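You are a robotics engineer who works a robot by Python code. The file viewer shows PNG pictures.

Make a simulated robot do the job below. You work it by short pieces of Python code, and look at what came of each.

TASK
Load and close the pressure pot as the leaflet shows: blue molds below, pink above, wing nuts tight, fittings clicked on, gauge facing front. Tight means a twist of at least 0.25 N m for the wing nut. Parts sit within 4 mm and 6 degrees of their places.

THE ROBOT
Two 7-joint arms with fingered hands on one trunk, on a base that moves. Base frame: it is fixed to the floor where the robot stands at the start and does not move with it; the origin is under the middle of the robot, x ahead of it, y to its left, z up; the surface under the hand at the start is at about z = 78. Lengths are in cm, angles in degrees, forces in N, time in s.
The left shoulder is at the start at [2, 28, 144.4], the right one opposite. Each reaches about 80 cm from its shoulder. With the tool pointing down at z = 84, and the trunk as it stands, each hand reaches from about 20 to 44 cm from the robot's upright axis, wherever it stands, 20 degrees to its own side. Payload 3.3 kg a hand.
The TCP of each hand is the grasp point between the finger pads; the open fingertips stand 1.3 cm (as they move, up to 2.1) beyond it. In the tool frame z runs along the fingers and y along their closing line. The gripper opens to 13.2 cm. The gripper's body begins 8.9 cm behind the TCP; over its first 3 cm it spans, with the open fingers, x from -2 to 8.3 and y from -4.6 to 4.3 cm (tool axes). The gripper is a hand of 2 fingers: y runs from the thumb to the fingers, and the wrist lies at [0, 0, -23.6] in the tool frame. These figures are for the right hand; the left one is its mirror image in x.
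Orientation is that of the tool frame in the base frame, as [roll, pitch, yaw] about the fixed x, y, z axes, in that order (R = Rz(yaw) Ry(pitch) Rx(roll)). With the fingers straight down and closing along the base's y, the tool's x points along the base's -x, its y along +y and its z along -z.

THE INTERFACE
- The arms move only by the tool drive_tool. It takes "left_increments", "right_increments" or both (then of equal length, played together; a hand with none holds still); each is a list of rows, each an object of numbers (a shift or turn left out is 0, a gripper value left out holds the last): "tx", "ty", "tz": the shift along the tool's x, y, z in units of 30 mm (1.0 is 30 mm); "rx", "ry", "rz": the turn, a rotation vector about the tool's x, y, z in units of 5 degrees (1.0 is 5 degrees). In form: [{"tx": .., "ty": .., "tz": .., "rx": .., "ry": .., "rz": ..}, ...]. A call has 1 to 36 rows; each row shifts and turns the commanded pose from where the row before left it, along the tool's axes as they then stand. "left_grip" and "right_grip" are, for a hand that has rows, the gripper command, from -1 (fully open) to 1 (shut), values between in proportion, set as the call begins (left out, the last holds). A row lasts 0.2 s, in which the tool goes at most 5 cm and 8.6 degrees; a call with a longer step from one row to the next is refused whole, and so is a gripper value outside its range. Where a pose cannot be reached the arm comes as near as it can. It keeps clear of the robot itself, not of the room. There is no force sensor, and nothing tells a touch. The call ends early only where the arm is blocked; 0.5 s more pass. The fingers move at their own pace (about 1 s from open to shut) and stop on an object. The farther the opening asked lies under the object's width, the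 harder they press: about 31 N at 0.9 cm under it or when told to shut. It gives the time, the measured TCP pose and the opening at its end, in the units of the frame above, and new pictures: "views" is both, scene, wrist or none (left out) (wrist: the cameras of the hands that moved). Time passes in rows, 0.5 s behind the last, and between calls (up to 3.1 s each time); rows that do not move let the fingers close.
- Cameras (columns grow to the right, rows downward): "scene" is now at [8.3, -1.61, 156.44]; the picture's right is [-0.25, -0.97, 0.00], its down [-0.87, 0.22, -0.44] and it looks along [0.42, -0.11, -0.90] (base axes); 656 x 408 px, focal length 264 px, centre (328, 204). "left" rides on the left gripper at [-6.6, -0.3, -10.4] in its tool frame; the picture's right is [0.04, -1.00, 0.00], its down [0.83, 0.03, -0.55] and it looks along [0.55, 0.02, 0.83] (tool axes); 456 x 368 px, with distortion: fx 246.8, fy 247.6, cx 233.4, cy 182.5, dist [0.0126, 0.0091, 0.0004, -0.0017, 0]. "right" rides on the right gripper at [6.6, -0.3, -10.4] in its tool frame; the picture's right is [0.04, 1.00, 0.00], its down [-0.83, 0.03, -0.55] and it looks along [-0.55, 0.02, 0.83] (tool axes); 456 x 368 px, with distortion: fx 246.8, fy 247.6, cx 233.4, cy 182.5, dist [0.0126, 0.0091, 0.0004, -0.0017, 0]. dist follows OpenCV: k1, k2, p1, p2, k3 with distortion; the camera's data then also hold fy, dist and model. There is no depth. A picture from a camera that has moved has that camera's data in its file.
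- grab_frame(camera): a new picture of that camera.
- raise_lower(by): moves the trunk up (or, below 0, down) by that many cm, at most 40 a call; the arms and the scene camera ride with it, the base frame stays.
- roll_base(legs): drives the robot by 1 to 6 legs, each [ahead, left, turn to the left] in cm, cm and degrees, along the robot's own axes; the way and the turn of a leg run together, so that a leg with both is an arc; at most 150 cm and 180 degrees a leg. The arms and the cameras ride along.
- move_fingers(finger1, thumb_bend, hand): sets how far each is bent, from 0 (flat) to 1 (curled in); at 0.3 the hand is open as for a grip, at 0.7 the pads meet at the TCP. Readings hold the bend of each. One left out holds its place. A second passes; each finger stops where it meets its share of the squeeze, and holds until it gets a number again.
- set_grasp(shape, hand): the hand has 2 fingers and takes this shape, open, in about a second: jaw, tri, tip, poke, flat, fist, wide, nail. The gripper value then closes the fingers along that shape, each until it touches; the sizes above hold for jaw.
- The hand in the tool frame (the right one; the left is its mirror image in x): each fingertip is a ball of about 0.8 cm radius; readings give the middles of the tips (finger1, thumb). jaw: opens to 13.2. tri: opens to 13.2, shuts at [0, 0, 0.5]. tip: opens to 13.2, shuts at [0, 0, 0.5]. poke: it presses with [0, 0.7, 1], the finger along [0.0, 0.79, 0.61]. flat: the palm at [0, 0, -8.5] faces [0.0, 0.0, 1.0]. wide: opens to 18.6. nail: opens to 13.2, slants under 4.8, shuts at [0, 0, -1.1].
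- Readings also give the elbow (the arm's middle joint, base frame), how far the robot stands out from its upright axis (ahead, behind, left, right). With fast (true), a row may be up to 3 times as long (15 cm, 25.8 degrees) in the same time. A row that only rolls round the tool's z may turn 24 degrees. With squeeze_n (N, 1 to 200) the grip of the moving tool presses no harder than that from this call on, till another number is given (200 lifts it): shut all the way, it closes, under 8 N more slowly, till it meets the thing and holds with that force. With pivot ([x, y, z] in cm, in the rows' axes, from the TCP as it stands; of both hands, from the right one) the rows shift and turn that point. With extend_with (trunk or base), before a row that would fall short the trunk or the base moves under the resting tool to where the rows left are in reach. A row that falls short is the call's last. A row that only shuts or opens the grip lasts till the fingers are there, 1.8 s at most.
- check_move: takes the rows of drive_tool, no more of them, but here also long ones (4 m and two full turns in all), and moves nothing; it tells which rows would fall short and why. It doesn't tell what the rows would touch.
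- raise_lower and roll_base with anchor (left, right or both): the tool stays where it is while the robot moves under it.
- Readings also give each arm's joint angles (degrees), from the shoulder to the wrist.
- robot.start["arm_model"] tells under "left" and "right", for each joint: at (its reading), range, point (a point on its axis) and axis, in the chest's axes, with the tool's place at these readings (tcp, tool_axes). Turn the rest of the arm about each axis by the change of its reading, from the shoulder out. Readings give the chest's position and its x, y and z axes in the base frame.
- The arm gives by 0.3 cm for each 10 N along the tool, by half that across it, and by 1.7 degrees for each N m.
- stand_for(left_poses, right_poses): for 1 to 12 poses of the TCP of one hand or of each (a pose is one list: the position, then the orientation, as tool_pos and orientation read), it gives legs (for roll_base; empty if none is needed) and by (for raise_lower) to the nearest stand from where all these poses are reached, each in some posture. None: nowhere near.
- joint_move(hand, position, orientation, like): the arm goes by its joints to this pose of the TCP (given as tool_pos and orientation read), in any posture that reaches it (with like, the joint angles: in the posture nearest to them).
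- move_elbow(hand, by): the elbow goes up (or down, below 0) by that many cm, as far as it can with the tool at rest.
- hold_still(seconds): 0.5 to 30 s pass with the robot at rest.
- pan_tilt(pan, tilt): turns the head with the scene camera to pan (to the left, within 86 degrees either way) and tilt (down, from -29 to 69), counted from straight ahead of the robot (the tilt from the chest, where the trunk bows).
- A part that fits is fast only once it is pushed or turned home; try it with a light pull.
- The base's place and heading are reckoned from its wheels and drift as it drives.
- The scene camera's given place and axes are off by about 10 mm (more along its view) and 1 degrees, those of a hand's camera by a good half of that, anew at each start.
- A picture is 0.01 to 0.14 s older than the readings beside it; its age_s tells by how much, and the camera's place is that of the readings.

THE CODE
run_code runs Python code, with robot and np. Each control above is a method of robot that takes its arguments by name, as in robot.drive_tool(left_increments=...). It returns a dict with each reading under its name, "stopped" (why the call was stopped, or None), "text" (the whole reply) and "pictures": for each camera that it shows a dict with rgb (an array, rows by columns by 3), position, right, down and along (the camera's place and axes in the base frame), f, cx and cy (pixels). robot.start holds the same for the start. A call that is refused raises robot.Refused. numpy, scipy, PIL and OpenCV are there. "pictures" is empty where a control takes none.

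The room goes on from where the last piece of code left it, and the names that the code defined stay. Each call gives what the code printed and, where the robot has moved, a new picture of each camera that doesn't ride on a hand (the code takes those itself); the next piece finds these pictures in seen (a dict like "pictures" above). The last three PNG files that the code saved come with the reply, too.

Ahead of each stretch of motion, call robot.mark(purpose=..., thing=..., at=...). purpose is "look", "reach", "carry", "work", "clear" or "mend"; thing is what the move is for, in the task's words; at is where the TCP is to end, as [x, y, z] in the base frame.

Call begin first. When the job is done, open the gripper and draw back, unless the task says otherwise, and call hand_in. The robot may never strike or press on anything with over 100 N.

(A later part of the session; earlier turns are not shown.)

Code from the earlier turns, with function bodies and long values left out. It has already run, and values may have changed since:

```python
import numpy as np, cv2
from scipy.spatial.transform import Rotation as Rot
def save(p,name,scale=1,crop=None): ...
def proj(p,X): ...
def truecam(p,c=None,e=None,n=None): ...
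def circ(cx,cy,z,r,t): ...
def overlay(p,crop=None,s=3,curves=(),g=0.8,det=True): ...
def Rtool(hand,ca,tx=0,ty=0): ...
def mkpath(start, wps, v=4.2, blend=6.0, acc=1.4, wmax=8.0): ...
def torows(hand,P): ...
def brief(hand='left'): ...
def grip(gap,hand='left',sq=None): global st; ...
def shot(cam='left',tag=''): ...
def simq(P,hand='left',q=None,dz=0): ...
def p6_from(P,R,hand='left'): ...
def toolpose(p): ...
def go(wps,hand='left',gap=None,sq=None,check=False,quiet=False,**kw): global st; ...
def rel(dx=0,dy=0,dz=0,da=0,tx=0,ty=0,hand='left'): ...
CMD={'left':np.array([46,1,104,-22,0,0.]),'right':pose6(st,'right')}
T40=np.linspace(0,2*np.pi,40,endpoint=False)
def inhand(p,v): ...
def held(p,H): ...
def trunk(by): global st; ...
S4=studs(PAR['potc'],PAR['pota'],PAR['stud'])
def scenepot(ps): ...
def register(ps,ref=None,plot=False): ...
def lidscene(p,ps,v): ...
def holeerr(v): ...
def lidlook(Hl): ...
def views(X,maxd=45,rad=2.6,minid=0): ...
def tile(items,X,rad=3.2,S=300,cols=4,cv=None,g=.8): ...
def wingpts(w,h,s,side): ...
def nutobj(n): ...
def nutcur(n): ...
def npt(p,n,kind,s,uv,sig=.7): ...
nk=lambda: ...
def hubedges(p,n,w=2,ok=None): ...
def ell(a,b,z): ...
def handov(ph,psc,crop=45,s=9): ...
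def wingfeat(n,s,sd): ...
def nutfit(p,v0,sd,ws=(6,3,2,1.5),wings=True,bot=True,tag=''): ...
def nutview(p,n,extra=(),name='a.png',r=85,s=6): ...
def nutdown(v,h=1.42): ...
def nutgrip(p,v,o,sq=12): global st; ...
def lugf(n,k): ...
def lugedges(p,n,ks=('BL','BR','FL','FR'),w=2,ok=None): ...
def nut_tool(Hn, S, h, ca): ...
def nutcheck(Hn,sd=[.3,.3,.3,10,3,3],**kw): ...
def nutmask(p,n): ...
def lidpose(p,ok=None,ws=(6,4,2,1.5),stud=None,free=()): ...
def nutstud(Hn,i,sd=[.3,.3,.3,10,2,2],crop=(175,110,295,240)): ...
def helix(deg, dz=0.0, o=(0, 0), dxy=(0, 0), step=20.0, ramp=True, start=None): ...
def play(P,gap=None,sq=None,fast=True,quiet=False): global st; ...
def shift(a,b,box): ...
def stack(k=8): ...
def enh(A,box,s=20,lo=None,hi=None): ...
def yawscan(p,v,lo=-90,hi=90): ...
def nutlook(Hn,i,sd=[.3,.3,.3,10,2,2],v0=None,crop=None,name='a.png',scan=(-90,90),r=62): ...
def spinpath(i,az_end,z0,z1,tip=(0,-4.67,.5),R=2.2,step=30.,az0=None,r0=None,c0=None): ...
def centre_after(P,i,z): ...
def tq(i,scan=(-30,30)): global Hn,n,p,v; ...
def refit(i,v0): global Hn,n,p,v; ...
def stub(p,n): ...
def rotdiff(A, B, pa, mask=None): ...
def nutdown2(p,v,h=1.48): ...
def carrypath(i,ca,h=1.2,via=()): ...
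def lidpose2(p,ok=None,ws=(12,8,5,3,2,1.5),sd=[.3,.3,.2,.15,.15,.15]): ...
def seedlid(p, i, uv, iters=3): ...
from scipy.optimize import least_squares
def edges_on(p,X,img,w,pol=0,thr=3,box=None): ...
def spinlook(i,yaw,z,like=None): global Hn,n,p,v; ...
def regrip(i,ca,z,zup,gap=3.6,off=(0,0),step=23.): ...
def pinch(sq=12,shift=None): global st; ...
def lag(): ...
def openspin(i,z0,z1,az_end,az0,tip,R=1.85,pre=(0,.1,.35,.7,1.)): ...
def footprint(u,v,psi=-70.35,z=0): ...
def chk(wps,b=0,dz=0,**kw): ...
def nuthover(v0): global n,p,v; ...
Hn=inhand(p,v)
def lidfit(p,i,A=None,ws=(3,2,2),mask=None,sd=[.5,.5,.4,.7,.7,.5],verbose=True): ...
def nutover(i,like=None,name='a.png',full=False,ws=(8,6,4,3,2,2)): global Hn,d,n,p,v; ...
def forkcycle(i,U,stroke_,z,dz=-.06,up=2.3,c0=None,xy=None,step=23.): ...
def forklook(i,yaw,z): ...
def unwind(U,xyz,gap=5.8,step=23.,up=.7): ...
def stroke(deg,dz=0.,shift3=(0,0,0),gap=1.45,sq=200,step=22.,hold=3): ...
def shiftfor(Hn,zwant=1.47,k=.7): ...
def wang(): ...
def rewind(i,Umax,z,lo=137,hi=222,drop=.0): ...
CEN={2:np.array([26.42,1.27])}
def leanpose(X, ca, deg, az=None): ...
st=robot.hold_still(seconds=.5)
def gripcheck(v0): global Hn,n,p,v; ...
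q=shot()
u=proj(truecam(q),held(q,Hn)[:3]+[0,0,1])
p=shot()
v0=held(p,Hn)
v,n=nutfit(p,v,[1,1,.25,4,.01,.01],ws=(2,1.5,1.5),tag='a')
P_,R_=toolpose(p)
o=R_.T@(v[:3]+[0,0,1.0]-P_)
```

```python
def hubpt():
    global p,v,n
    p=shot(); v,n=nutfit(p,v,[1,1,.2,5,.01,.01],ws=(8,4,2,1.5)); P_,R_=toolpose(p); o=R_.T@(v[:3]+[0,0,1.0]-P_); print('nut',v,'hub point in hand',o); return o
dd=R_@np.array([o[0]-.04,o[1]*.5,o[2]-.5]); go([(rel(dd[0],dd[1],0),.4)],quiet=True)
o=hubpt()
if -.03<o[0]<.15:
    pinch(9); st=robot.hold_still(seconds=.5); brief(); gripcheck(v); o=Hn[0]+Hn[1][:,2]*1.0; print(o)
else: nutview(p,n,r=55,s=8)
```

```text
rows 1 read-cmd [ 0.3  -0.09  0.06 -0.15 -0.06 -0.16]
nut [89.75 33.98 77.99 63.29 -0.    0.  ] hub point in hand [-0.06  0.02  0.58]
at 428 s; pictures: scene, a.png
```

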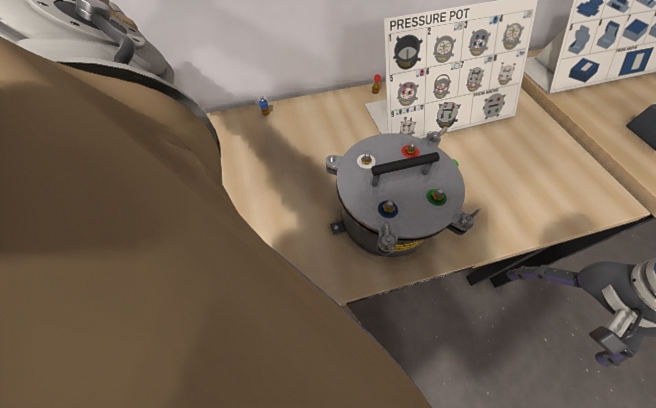

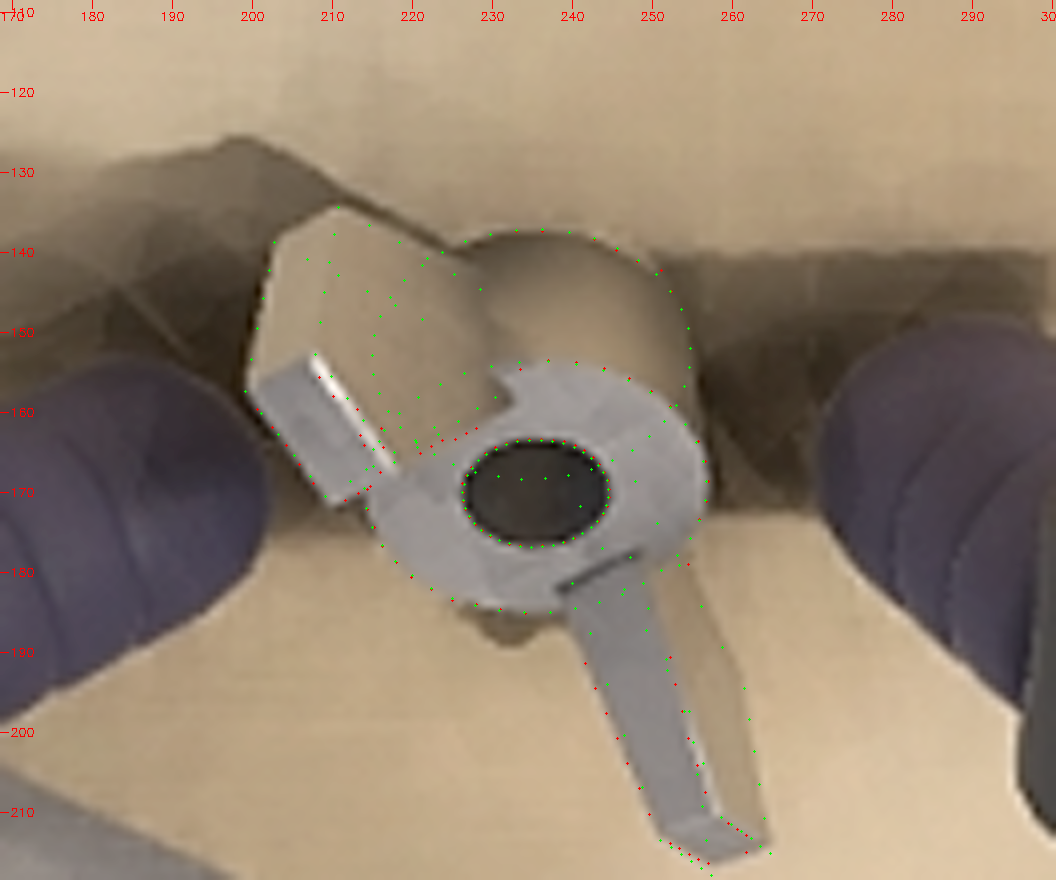

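```python
pinch(9); st=robot.hold_still(seconds=.5); brief(); gripcheck(v); o=Hn[0]+Hn[1][:,2]*1.0; print(o)
```

```text
pinch gap 2.09 428.6
t=429.2 left [ 89.73  34.18  79.49 213.13   6.86  -9.97] gap 1.53 tips [[-0.1, 1.6, 0.49], [0.0, -1.52, 0.53]] q [51.3, 93.3, -124.0, 51.7, -23.4, 26.6, 98.3] elbow [66.21, 30.57, 121.29] chest z 122.66 
nut [89.82 33.93 77.9  61.11 -0.34 -0.09] in hand [-0.3   0.16  1.55] [12.04 -0.66] gap 1.53
[-0.09  0.14  0.57]
at 429 s; pictures: scene, a.png
```

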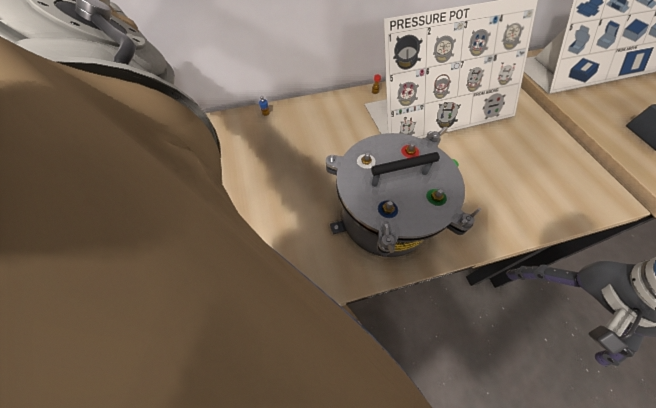

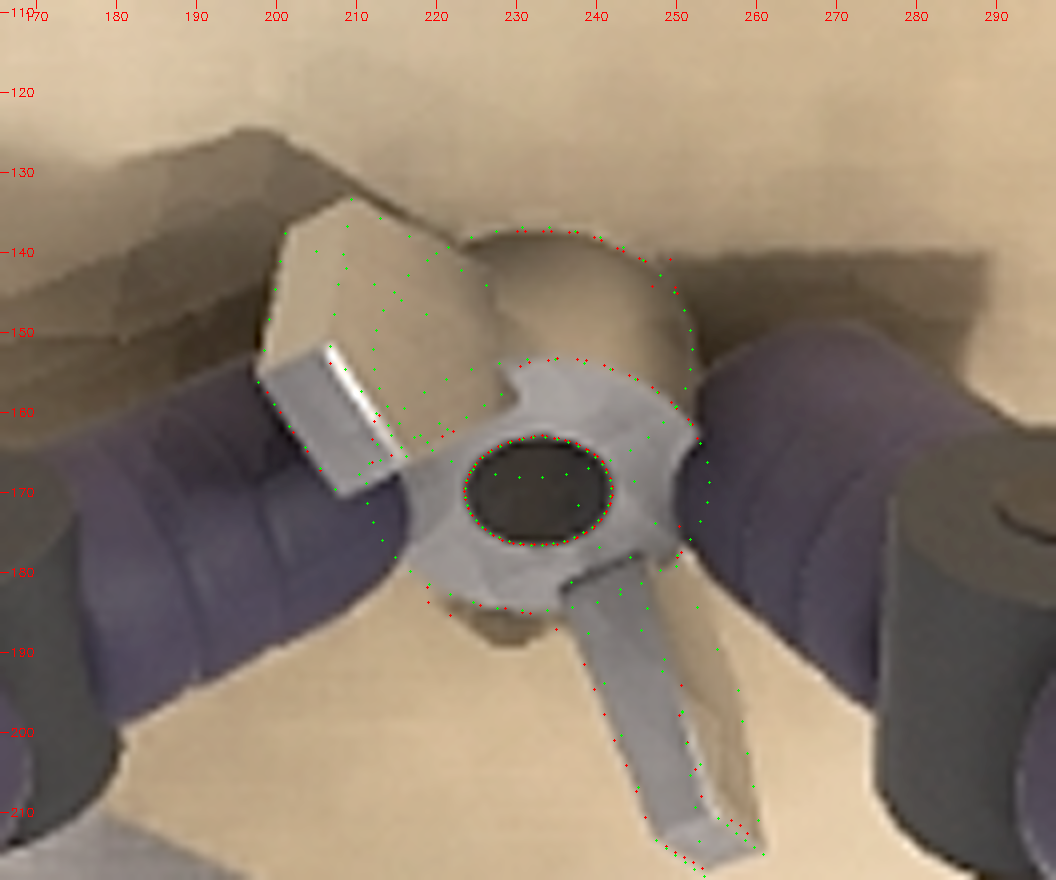

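```python
robot.mark(purpose='carry',thing='wing nut',at=[float(S4[0][0]),float(S4[0][1]),94.9])
trunk(21.5)
p=shot(); gripcheck(held(p,Hn)); o=Hn[0]+Hn[1][:,2]*1.0; print(o,st['left_fingertips'])
def place_pose(Hn,S,h,ca):
    # tool pose that stands the held nut upright with its foot h over S
    def f(t): return (Rtool('left',ca,*t)@Hn[1][:,2])[:2]
    t=least_squares(f,[0.,0.]).x; R=Rtool('left',ca,*t); return np.r_[np.array(S)+[0,0,h]-R@Hn[0],ca,t]
for ca in (170,185):
    T=place_pose(Hn,S4[0],.7,ca); c=CMD['left'].copy()
    wps=[np.r_[80,22,101,c[3]-12,c[4:]],np.r_[60,7,100,ca+6,T[4:]],T+[0,0,1.8,0,0,0],(T,1.)]
    P=mkpath(c,wps,v=4.4,blend=5.,wmax=8); print(ca,T,len(P),robot.check_move(left_increments=torows('left',P))['text'].split('\n')[0]); print(np.round(simq(P)[::3]),np.round(simq(P)[-1]))
```

```text
t=432.5 left [ 89.77  33.97 100.94 213.2    6.57 -10.04] gap 1.46 tips [[-0.02, 1.68, 0.47], [-0.05, -1.49, 0.46]] q [13.1, 93.7, -91.5, 53.9, -18.3, 27.0, 103.5] elbow [66.19, 30.37, 142.97] chest z 143.88 
   trunk moved 21.22 chest [9.57, 23.87, 143.88] [[0.1441, -0.9896, -0.0027], [0.9896, 0.1441, -0.003], [0.0033, -0.0023, 1.0]] read-cmd [ 0.33 -0.25 -0.07 -0.04 -0.01 -0.01] right [5.74, -16.62, 112.13]
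nut [89.95 33.7  99.38 60.45  0.52  0.04] in hand [-0.28  0.17  1.59] [11.73  0.42] gap 1.46
[-0.08  0.17  0.61] [[-0.02, 1.68, 0.47], [-0.05, -1.49, 0.46]]
170 [ 46.62   1.26  96.75 170.    -2.47 -11.56] 17 every row is in reach
[[  89.   34.  101.  213.   13.   94.  -91.   55.  -20.   26.  103.    0.    0.   66.   31.  143.]
 [  85.   28.  101.  208.   17.   98.  -80.   73.  -33.   11.   98.    0.    0.   66.   31.  145.]
 [  76.   19.  101.  197.   22.   97.  -68.   94.  -48.   -8.   99.    0.    0.   66.   30.  145.]
 [  66.   12.  100.  184.   28.   87.  -61.  111.  -62.  -25.  106.    0.    0.   66.   28.  141.]
 [  55.    5.  100.  174.   50.   66.  -78.  117.  -81.  -36.  126.    0.    0.   64.   19.  135.]
 [  47.    1.   98.  170.   66.   44. -101.  113.  -81.  -34.  143.    0.    0.   59.    9.  134.]] [  47.    1.   97.  170.   65.   44. -101.  111.  -79.  -35.  141.    0.    0.   58.    9.  134.]
185 [ 46.57   1.25  96.75 185.     0.61 -11.8 ] 17 every row is in reach
[[  89.   34.  101.  213.   13.   94.  -91.   55.  -20.   26.  103.    0.    0.   66.   31.  143.]
 [  85.   28.  101.  208.   17.   98.  -80.   73.  -33.   11.   98.    0.    0.   66.   31.  145.]
 [  76.   19.  101.  199.   22.   96.  -67.   94.  -49.   -8.  102.    0.    0.   66.   30.  145.]
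 [  66.   12.  100.  194.   30.   84.  -61.  110.  -67.  -25.  118.    0.    0.   66.   27.  140.]
 [  55.    5.  100.  189.   59.   63.  -88.  115.  -81.  -32.  143.    0.    0.   64.   17.  136.]
 [  47.    1.   98.  185.   69.   42. -103.  110.  -81.  -29.  158.    0.    0.   58.    8.  135.]] [  47.    1.   97.  185.   68.   42. -104.  108.  -79.  -30.  156.    0.    0.   58.    8.  134.]
at 433 s; pictures: scene, a.png
```

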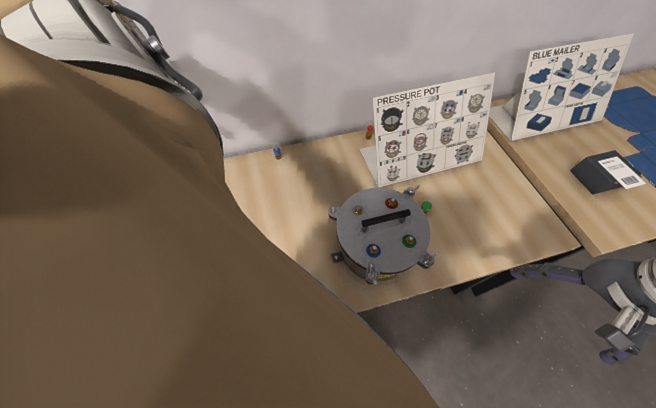

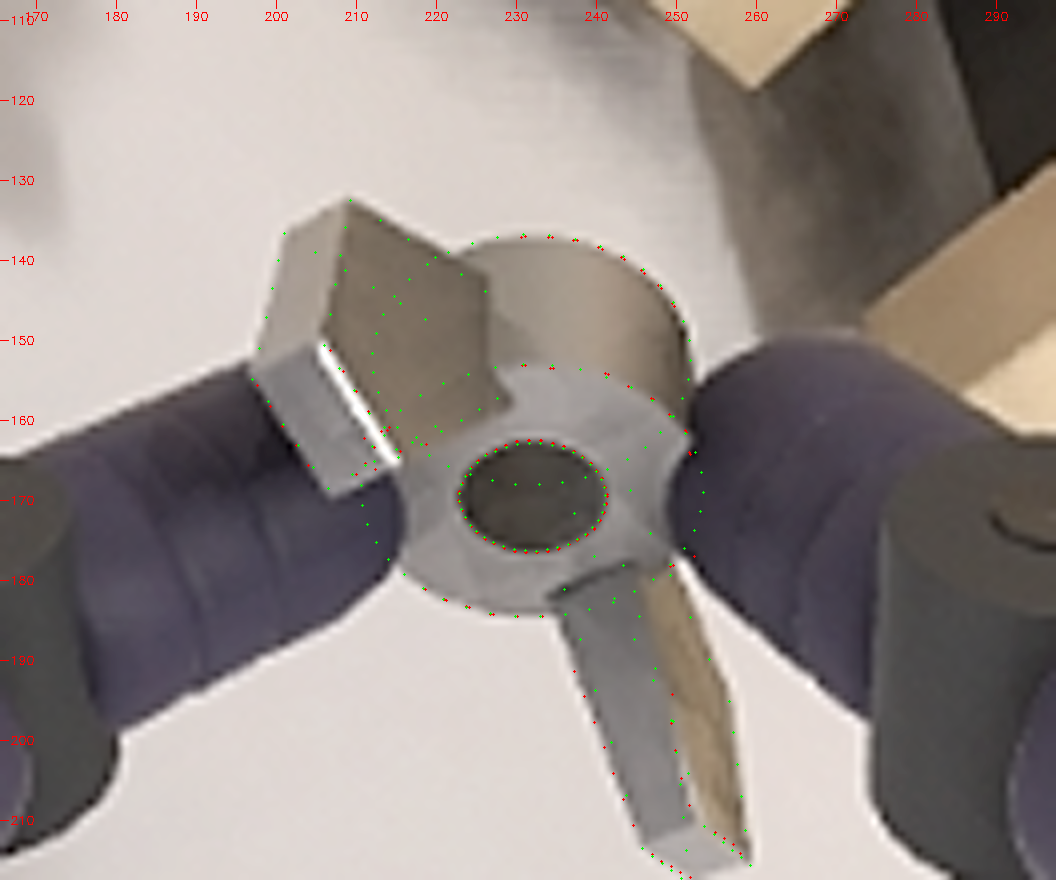

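```python
T=place_pose(Hn,S4[0],.7,170); T[:2]+=[-.25,.15]; c=CMD['left'].copy()
wps=[np.r_[80,22,101,c[3]-12,c[4:]],np.r_[60,7,100,176,T[4:]],T+[0,0,1.8,0,0,0],(T,1.)]
P=mkpath(c,wps,v=4.4,blend=5.,wmax=8); play(P,fast=False); print(st['left_joint angles'])
nutover(0,full=True); print(CMD['left'])
```

```text
rows 16 t 3.7 stopped None gap 1.49 q7 142.1 read-cmd [ 0.19 -0.25 -0.19 -0.02 -0.08  0.03]
[65.1, 44.2, -102.6, 112.6, -78.3, -36.0, 142.1]
  lidfit [48, 21, 21, 20] [ 0.14 -0.32 -0.1   0.5  -0.06 -0.24] med 0.2072109378991973
stud-nut [ 0.17 -0.05 -0.5 ] tilt [-0.11 -1.98] in hand [-0.28  0.12  1.66] [10.27  0.48] wing -28.5 seen [ 46.41   1.27  96.62 169.72  -2.42 -12.05]
[ 46.37   1.41  96.75 170.    -2.47 -11.56]
at 436 s; pictures: scene, a.png, b.png
```

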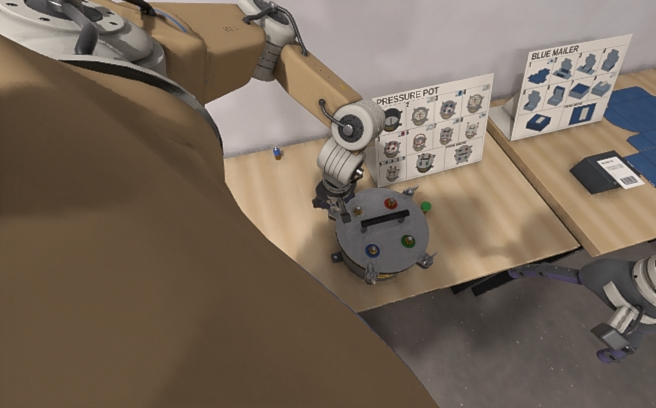

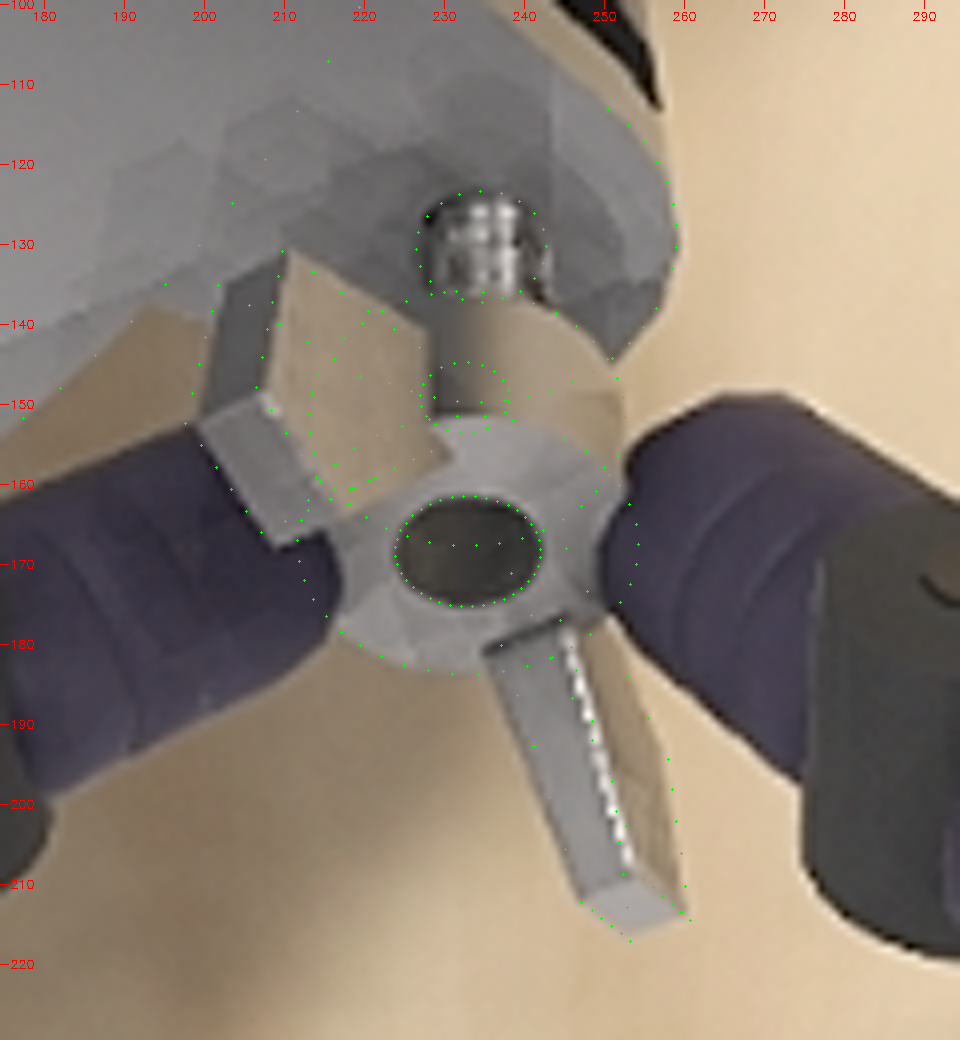

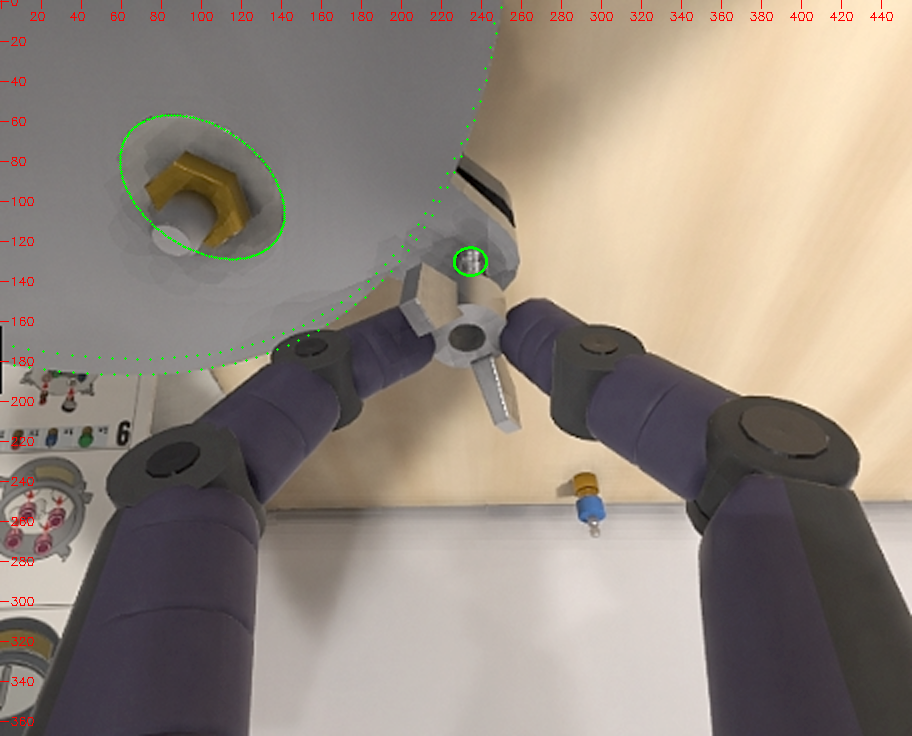

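```python
S4[0][:2]=[46.57,1.31]
seen0=p6_from(*toolpose(p)); c=CMD['left'].copy(); mv=np.r_[.03,.19,-1.05,0,0,0]
go([(c+[.03,.19,-.2,0,0,0],.35),(c+mv,.4)],blend=.02,quiet=True)
nutover(0,like=seen0+mv); print(st['left_fingertips'])
```

```text
rows 3 read-cmd [ 0.1  -0.18 -0.24 -0.01  0.02  0.01]
  lidfit [40, 18, 13, 0] [ 0.05 -0.41 -0.04  0.74  0.   -0.34] med 0.14536110303522898
stud-nut [ 0.21 -0.03  0.62] tilt [-0.61  0.6 ] in hand [-0.37  0.15  1.6 ] [12.94 -0.4 ] wing -26.8 seen [ 46.4    1.49  95.46 169.71  -2.55 -12.32]
[[-0.04, 1.62, 0.51], [-0.02, -1.44, 0.56]]
at 437 s; pictures: scene, a.png
```

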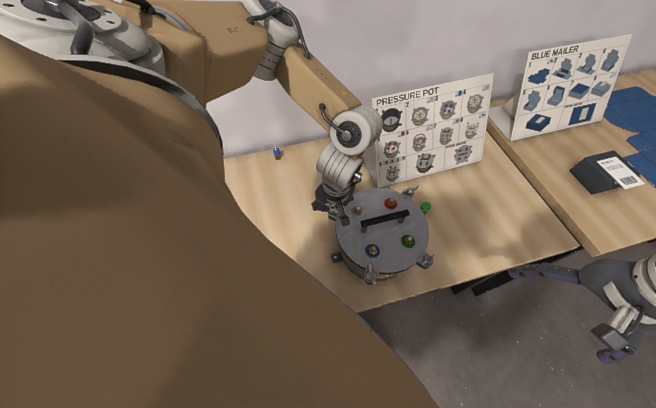

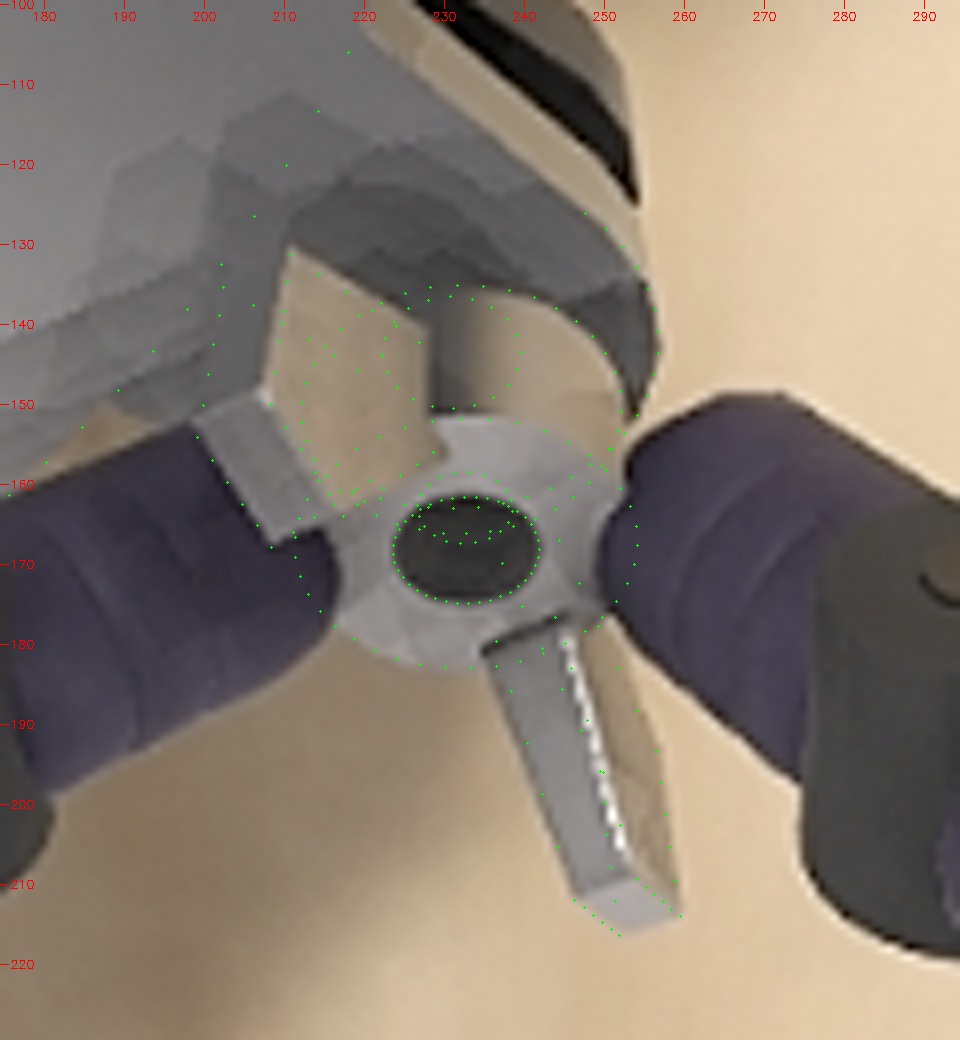

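```python
robot.mark(purpose='work',thing='wing nut',at=[float(S4[0][0]),float(S4[0][1]),94.8])
seen0=p6_from(*toolpose(p)); c0=CMD['left'].copy(); B=c0[:3]+Rtool('left',*c0[3:])@[0,0,.5]; P1=[]
for f,g in ((0,0),(.1,.45),(.4,.8),(.75,.95),(1,1)):
    t=c0[4:]*(1-f); P1.append(np.r_[B+[0,0,-.4*g]-Rtool('left',c0[3],*t)@[0,0,.5],c0[3],t])
P2=helix(-70,-.12,(0,.15),step=14,start=P1[-1])
play(np.r_[P1,P2[1:]])
Hn=(np.array([0,.15,1.55]),Rtool('left',170).T@Rot.from_euler('z',v[3],degrees=True).as_matrix())
nutover(0,like=seen0+CMD['left']-c0); print(st['left_fingertips'],st['left_joint angles'],CMD['left']); print('stub',1.51-stub(p,n)[0],v)
```

```text
rows 10 t 2.4 stopped None gap 1.55 q7 53.1 read-cmd [ 0.22 -0.21 -0.12 -0.17 -0.23  0.16]
  lidfit [121, 39, 23, 0] [ 0.02 -0.15 -0.08  0.06 -0.24 -0.16] med 0.016528717509048475
stud-nut [ 0.13 -0.11  0.91] tilt [1.38 1.41] in hand [-0.14  0.27  1.58] [ 1.7  -1.36] wing -30.4 seen [46.73  1.33 95.1  99.73 -0.07 -0.22]
[[0.04, 1.69, 0.54], [0.05, -1.39, 0.38]] [71.1, 52.4, -112.3, 108.4, -56.8, -22.3, 53.1] [ 46.62   1.46  95.19 100.    -0.    -0.  ]
stub 0.5296860762788433 [ 46.44   1.42  93.53 -49.86   1.38   1.41]
at 439 s; pictures: scene, a.png
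```

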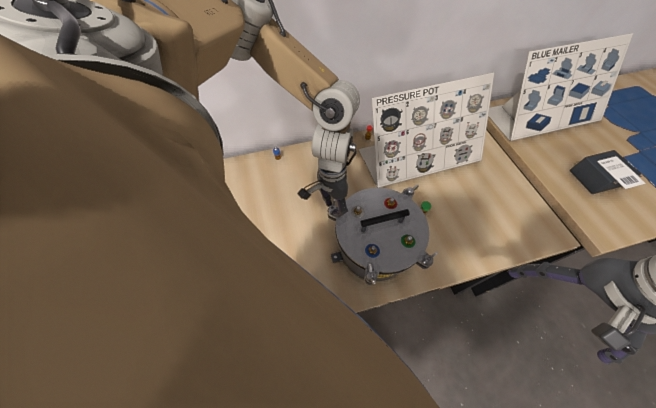

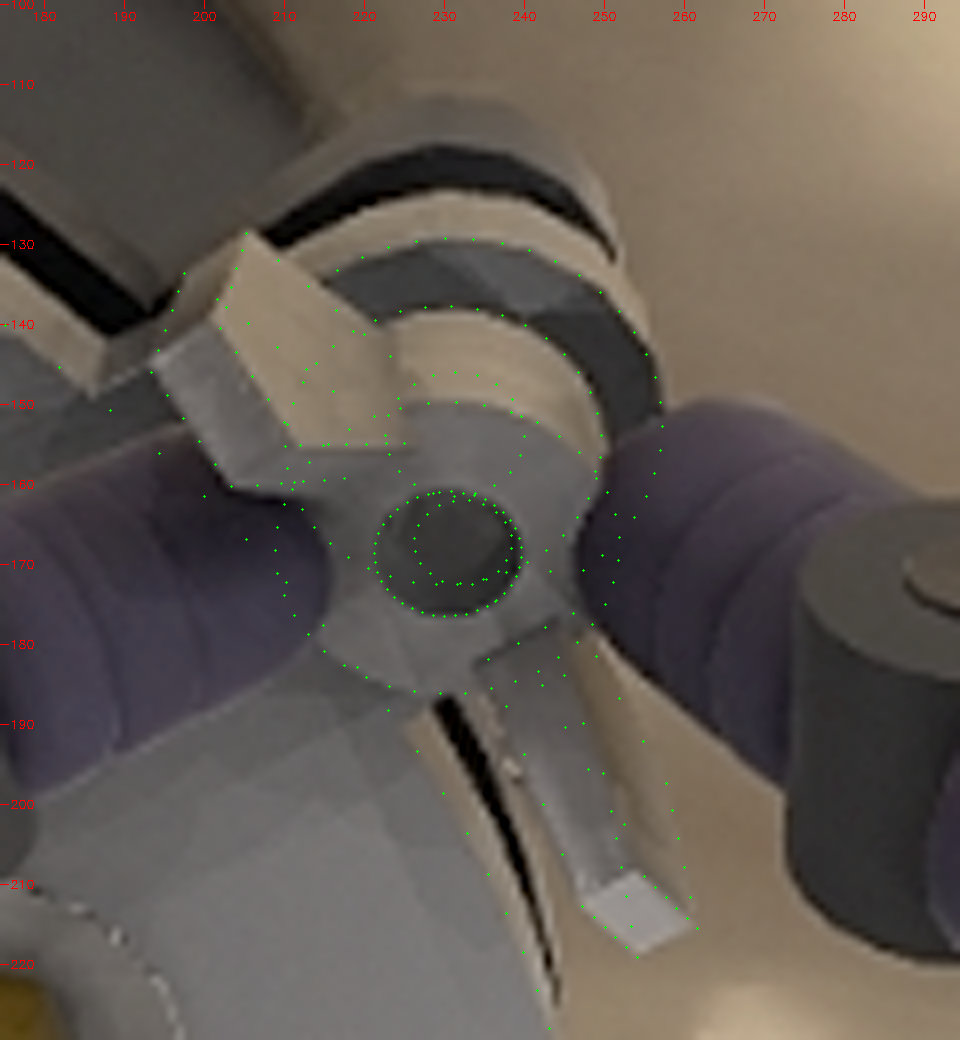

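```python
S4[0][:2]=[46.5,1.32]; s_=p6_from(*toolpose(p)); CMD['left'][:2]=s_[:2]; CMD['left'][2]=95.12
P=openspin(0,95.75,95.45,165-845,190,(0,4.62,.5),R=1.9,pre=(0,.05,.2,.6,1.)); print(len(P)); r=robot.check_move(left_increments=torows('left',P))['text']; print(r); assert 'every row' in r
play(P,gap=7.5,sq=200,fast=False)
spinlook(0,130-845+720,93.2); print(st['left_joint angles'],'expected yaw',(130-845)%180)
```

```text
37
every row is in reach
left fingertips at the last pose, as now bent (base frame): [[51.0, 3.1, 94.9], [54.0, 3.6, 95.0]]
rows 36 t 8.5 stopped None gap 10.25 q7 41.0 read-cmd [-0.09  0.12 -0.12 -0.27 -0.05  0.3 ]
nut [46.45  1.24 93.39 -9.63  0.39  1.69] stub: foot over level lid 0.40 in hand [1.29 6.18 2.02] wing -70.9 tips [[0.03, 7.03, 0.25], [0.01, -4.71, 0.45]]
[71.2, 63.1, -113.2, 107.4, -53.0, -19.2, 41.0] expected yaw 5
at 449 s; pictures: scene, a.png
```

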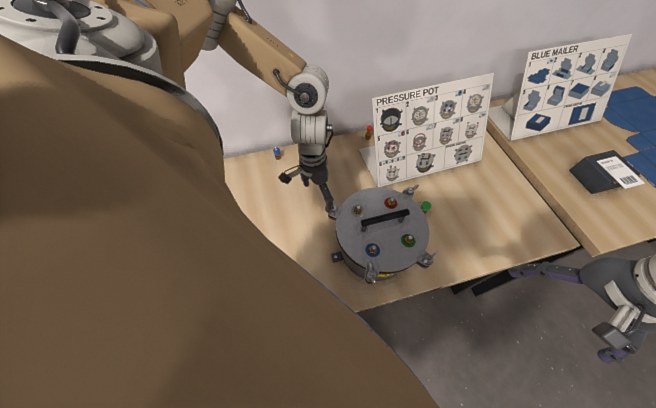

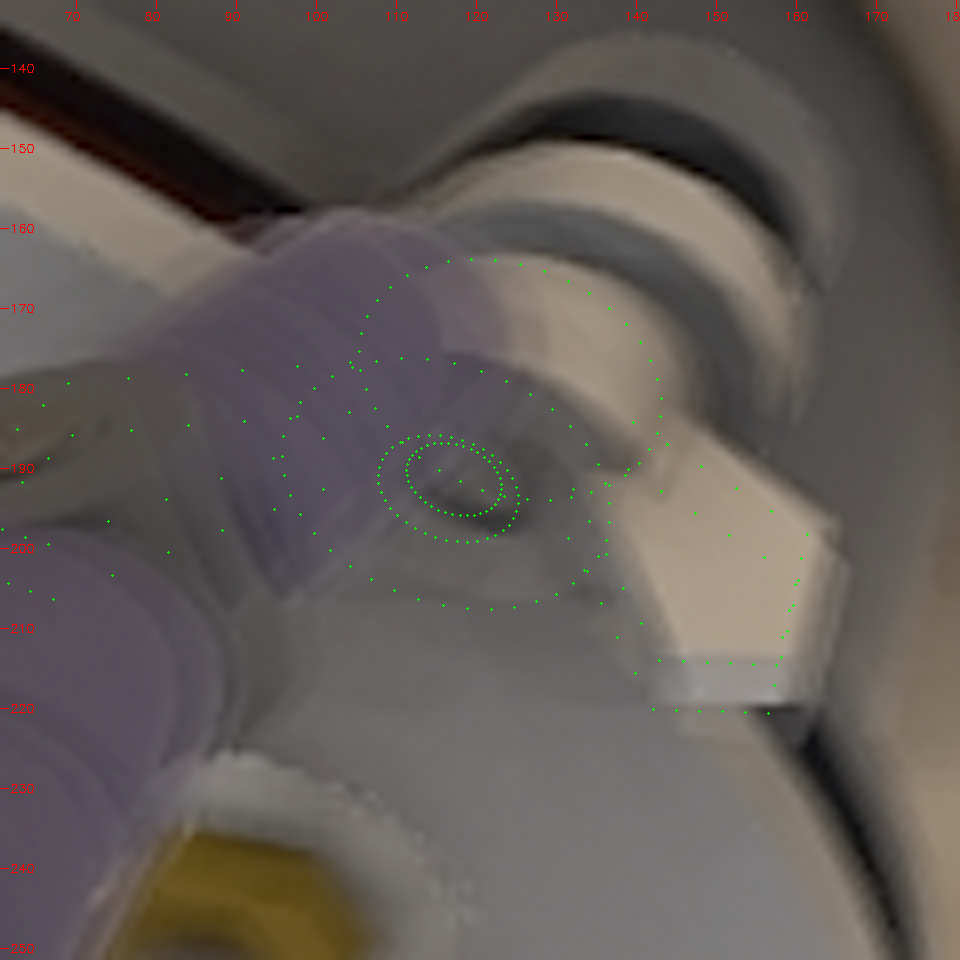

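```python
spinlook(0,-10,93.3); save(overlay(p,(0,0,456,368),2,curves=[],g=.8,det=False),'b.png'); print(p6_from(*toolpose(p)),CMD['left'])
```

```text
Traceback (most recent call last):
  File "code273", line 1, in <module>
    spinlook(0,-10,93.3); save(overlay(p,(0,0,456,368),2,curves=[],g=.8,det=False),'b.png'); print(p6_from(*toolpose(p)),CMD['left'])
    ~~~~~~~~^^^^^^^^^^^^
  File "code231", line 12, in spinlook
    v=np.r_[S4[i][:2],z,yaw,0,0]; v,n=nutfit(p,v,[.4,.4,.4,10,1,1],ws=(6,4,2),wings=False); v[3]=yawscan(p,v)[0]
                                      ~~~~~~^^^^^^^^^^^^^^^^^^^^^^^^^^^^^^^^^^^^^^^^^^^^^^
  File "code182", line 19, in nutfit
    solve(3,free=[n],keys=ks())
    ~~~~~^^^^^^^^^^^^^^^^^^^^^^
ValueError: zero-size array to reduction operation maximum which has no identity
at 449 s; pictures: none, as the robot has not moved
```

```python
p=shot(); save(overlay(p,(0,0,456,368),2,curves=[circ(*S4[0],.29,T40[::4])],g=.7,det=False),'b.png'); save(overlay(p,(50,120,190,250),7,curves=[circ(*S4[0],.29,T40[::4])],g=.6,det=False),'a.png'); print(p6_from(*toolpose(p)),CMD['left'])
```

```text
[52.42  3.42 95.24 99.5   0.02  0.31] [ 52.51   3.34  95.45 100.     0.     0.  ]
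at 449 s; pictures: b.png, a.png
```

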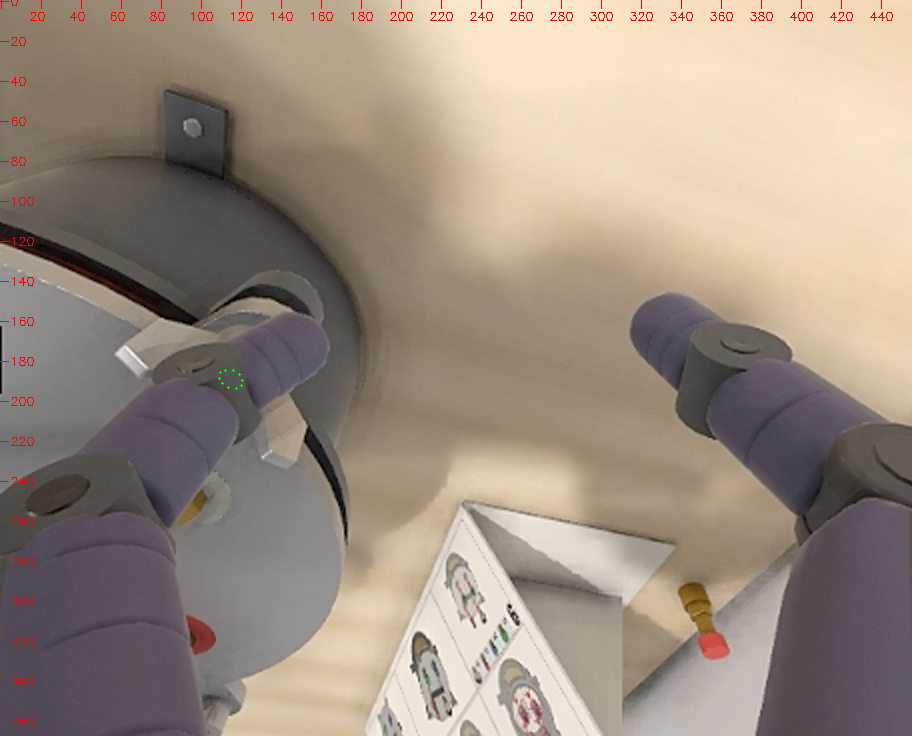

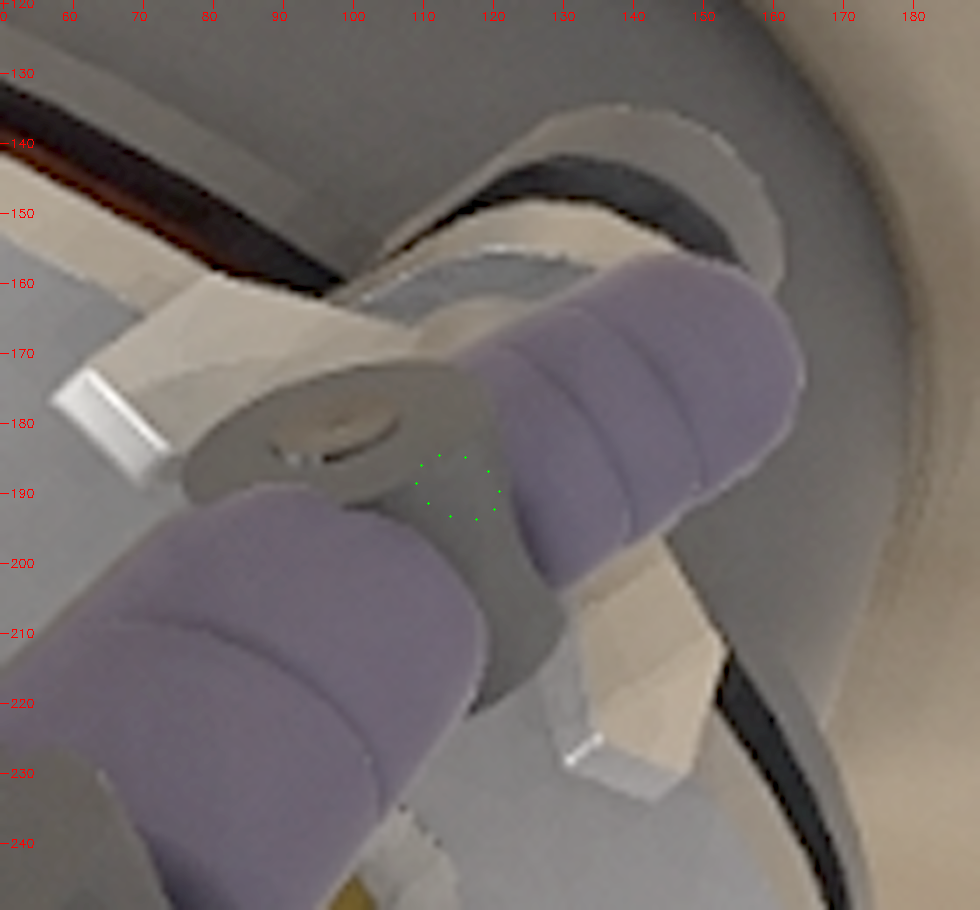

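```python
P=regrip(0,183,94.85,97.5); r=robot.check_move(left_increments=torows('left',P))['text']; assert 'every row' in r,r
play(P,gap=4.4,sq=200); forklook(0,145,93.25)
```

```text
rows 10 t 3.2 stopped None gap 4.37 q7 134.4 read-cmd [ 0.09 -0.08 -0.12 -0.07  0.2  -0.09]
nut [ 46.58   1.25  93.45 138.33   1.19   1.6 ] stub: foot over level lid 0.37 in hand [-0.15 -0.03  1.47] wing -135.4 tips [[-0.01, 2.96, 0.63], [0.08, -3.04, 0.54]]
   lag -0.07 q7 134.4 gap 4.37 read-cmd [ 0.09 -0.08 -0.12 -0.07  0.2  -0.09]
at 451 s; pictures: scene, a.png
```

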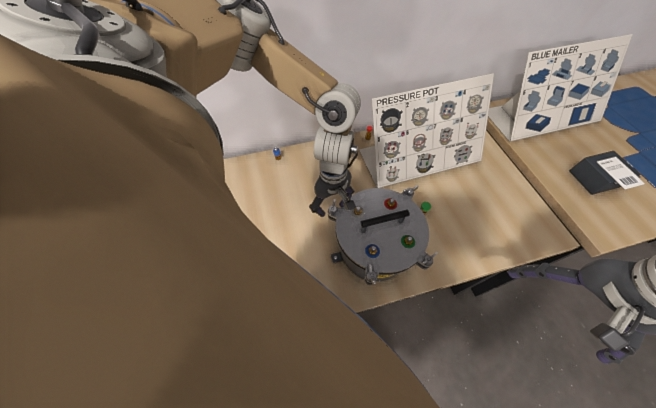

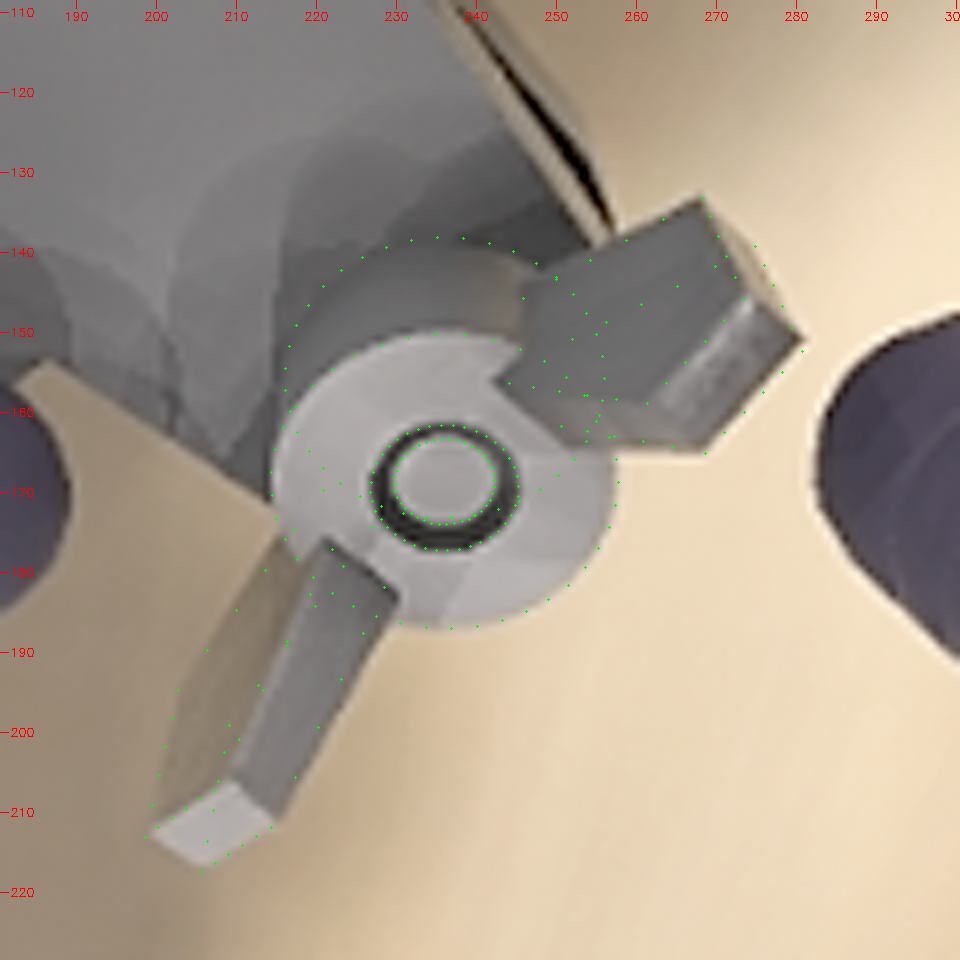

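```python
q7=st['left_joint angles'][6]; D=q7+162; yaw=v[3]; stroke(D,-.08,shiftfor(Hn))
forklook(0,yaw-D+25,93.3); print('turned',yaw-v[3],'of',D)
CEN[0]=CMD['left'][:2].copy()
U=rewind(0,325,CMD['left'][2]); print(U)
```

```text
rows 18 t 4.0 stopped None gap 1.65 q7 -156.4 read-cmd [ 0.21 -0.1   0.05 -0.07  0.    0.  ]
nut [  46.56    1.06   93.24 -134.3    -1.01    0.94] stub: foot over level lid 0.27 in hand [-0.04  0.03  1.46] wing -159.4 tips [[-0.04, 1.61, 0.45], [0.03, -1.55, 0.44]]
   lag -0.07 q7 -156.4 gap 1.65 read-cmd [ 0.21 -0.1   0.05 -0.07  0.    0.  ]
turned 272.622626046297 of 296.4
rows 16 t 3.8 stopped None gap 5.74 q7 160.5 read-cmd [ 0.08  0.01 -0.1   0.13  0.11 -0.17]
nut [  46.6     1.18   93.14 -133.82    0.19   -0.38] stub: foot over level lid 0.29 in hand [0.06 0.12 1.43] wing 165.5 tips [[0.04, 3.63, 0.45], [0.14, -3.65, 0.45]]
   lag 0.13 q7 160.5 gap 5.74 read-cmd [ 0.08  0.01 -0.1   0.13  0.11 -0.17]
325
at 459 s; pictures: scene, a.png
```

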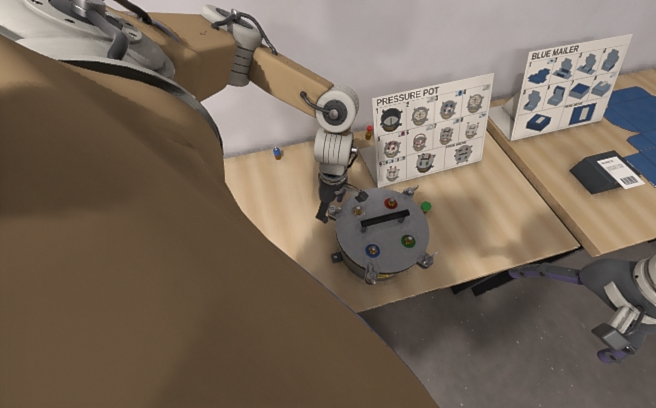

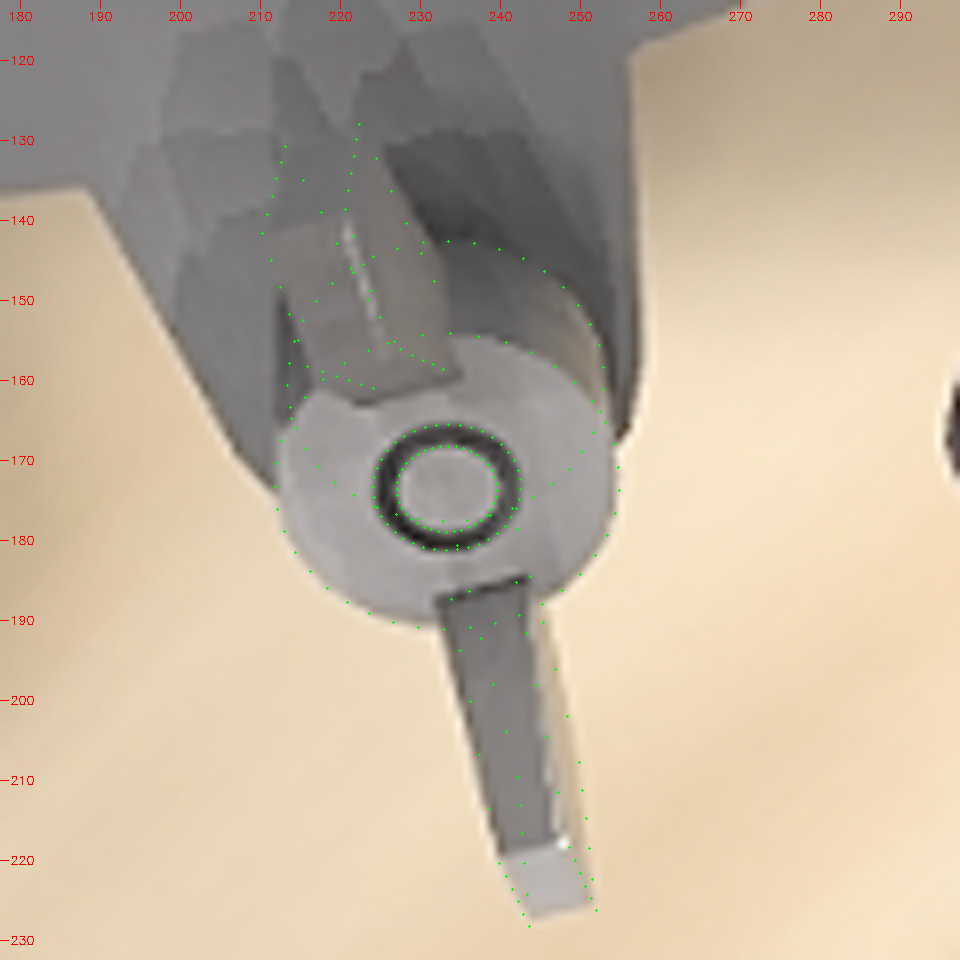

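```python
q7=st['left_joint angles'][6]; D=q7+162; yaw=v[3]; stroke(D,-.09,shiftfor(Hn))
forklook(0,yaw-D+25,93.15); print('turned',yaw-v[3],'of',D)
CEN[0]=CMD['left'][:2].copy()
if lag()<.4:
    w=wang(); print(w); U=rewind(0,325,CMD['left'][2],lo=205,hi=222); print(U)
```

```text
rows 19 t 4.3 stopped None gap 1.78 q7 -153.8 read-cmd [ 0.1  -0.08 -0.12 -0.27 -0.04 -0.09]
nut [  46.68    1.22   93.08 -442.62   -0.17   -0.36] stub: foot over level lid 0.19 in hand [0.02 0.04 1.52] wing 151.4 tips [[0.01, 1.61, 0.38], [-0.06, -1.55, 0.4]]
   lag -0.27 q7 -153.8 gap 1.78 read-cmd [ 0.1  -0.08 -0.12 -0.27 -0.04 -0.09]
turned 308.80050909483634 of 322.5
151.35629431713437
rows 13 t 3.1 stopped None gap 5.77 q7 88.3 read-cmd [ 0.08 -0.03 -0.15  0.03  0.08 -0.07]
nut [  46.61    1.25   93.24 -441.75    1.89   -0.06] stub: foot over level lid 0.20 in hand [0.03 0.03 1.41] wing 40.8 tips [[-0.04, 3.68, 0.54], [0.06, -3.75, 0.43]]
   lag 0.03 q7 88.3 gap 5.77 read-cmd [ 0.08 -0.03 -0.15  0.03  0.08 -0.07]
250
at 466 s; pictures: scene, a.png
```

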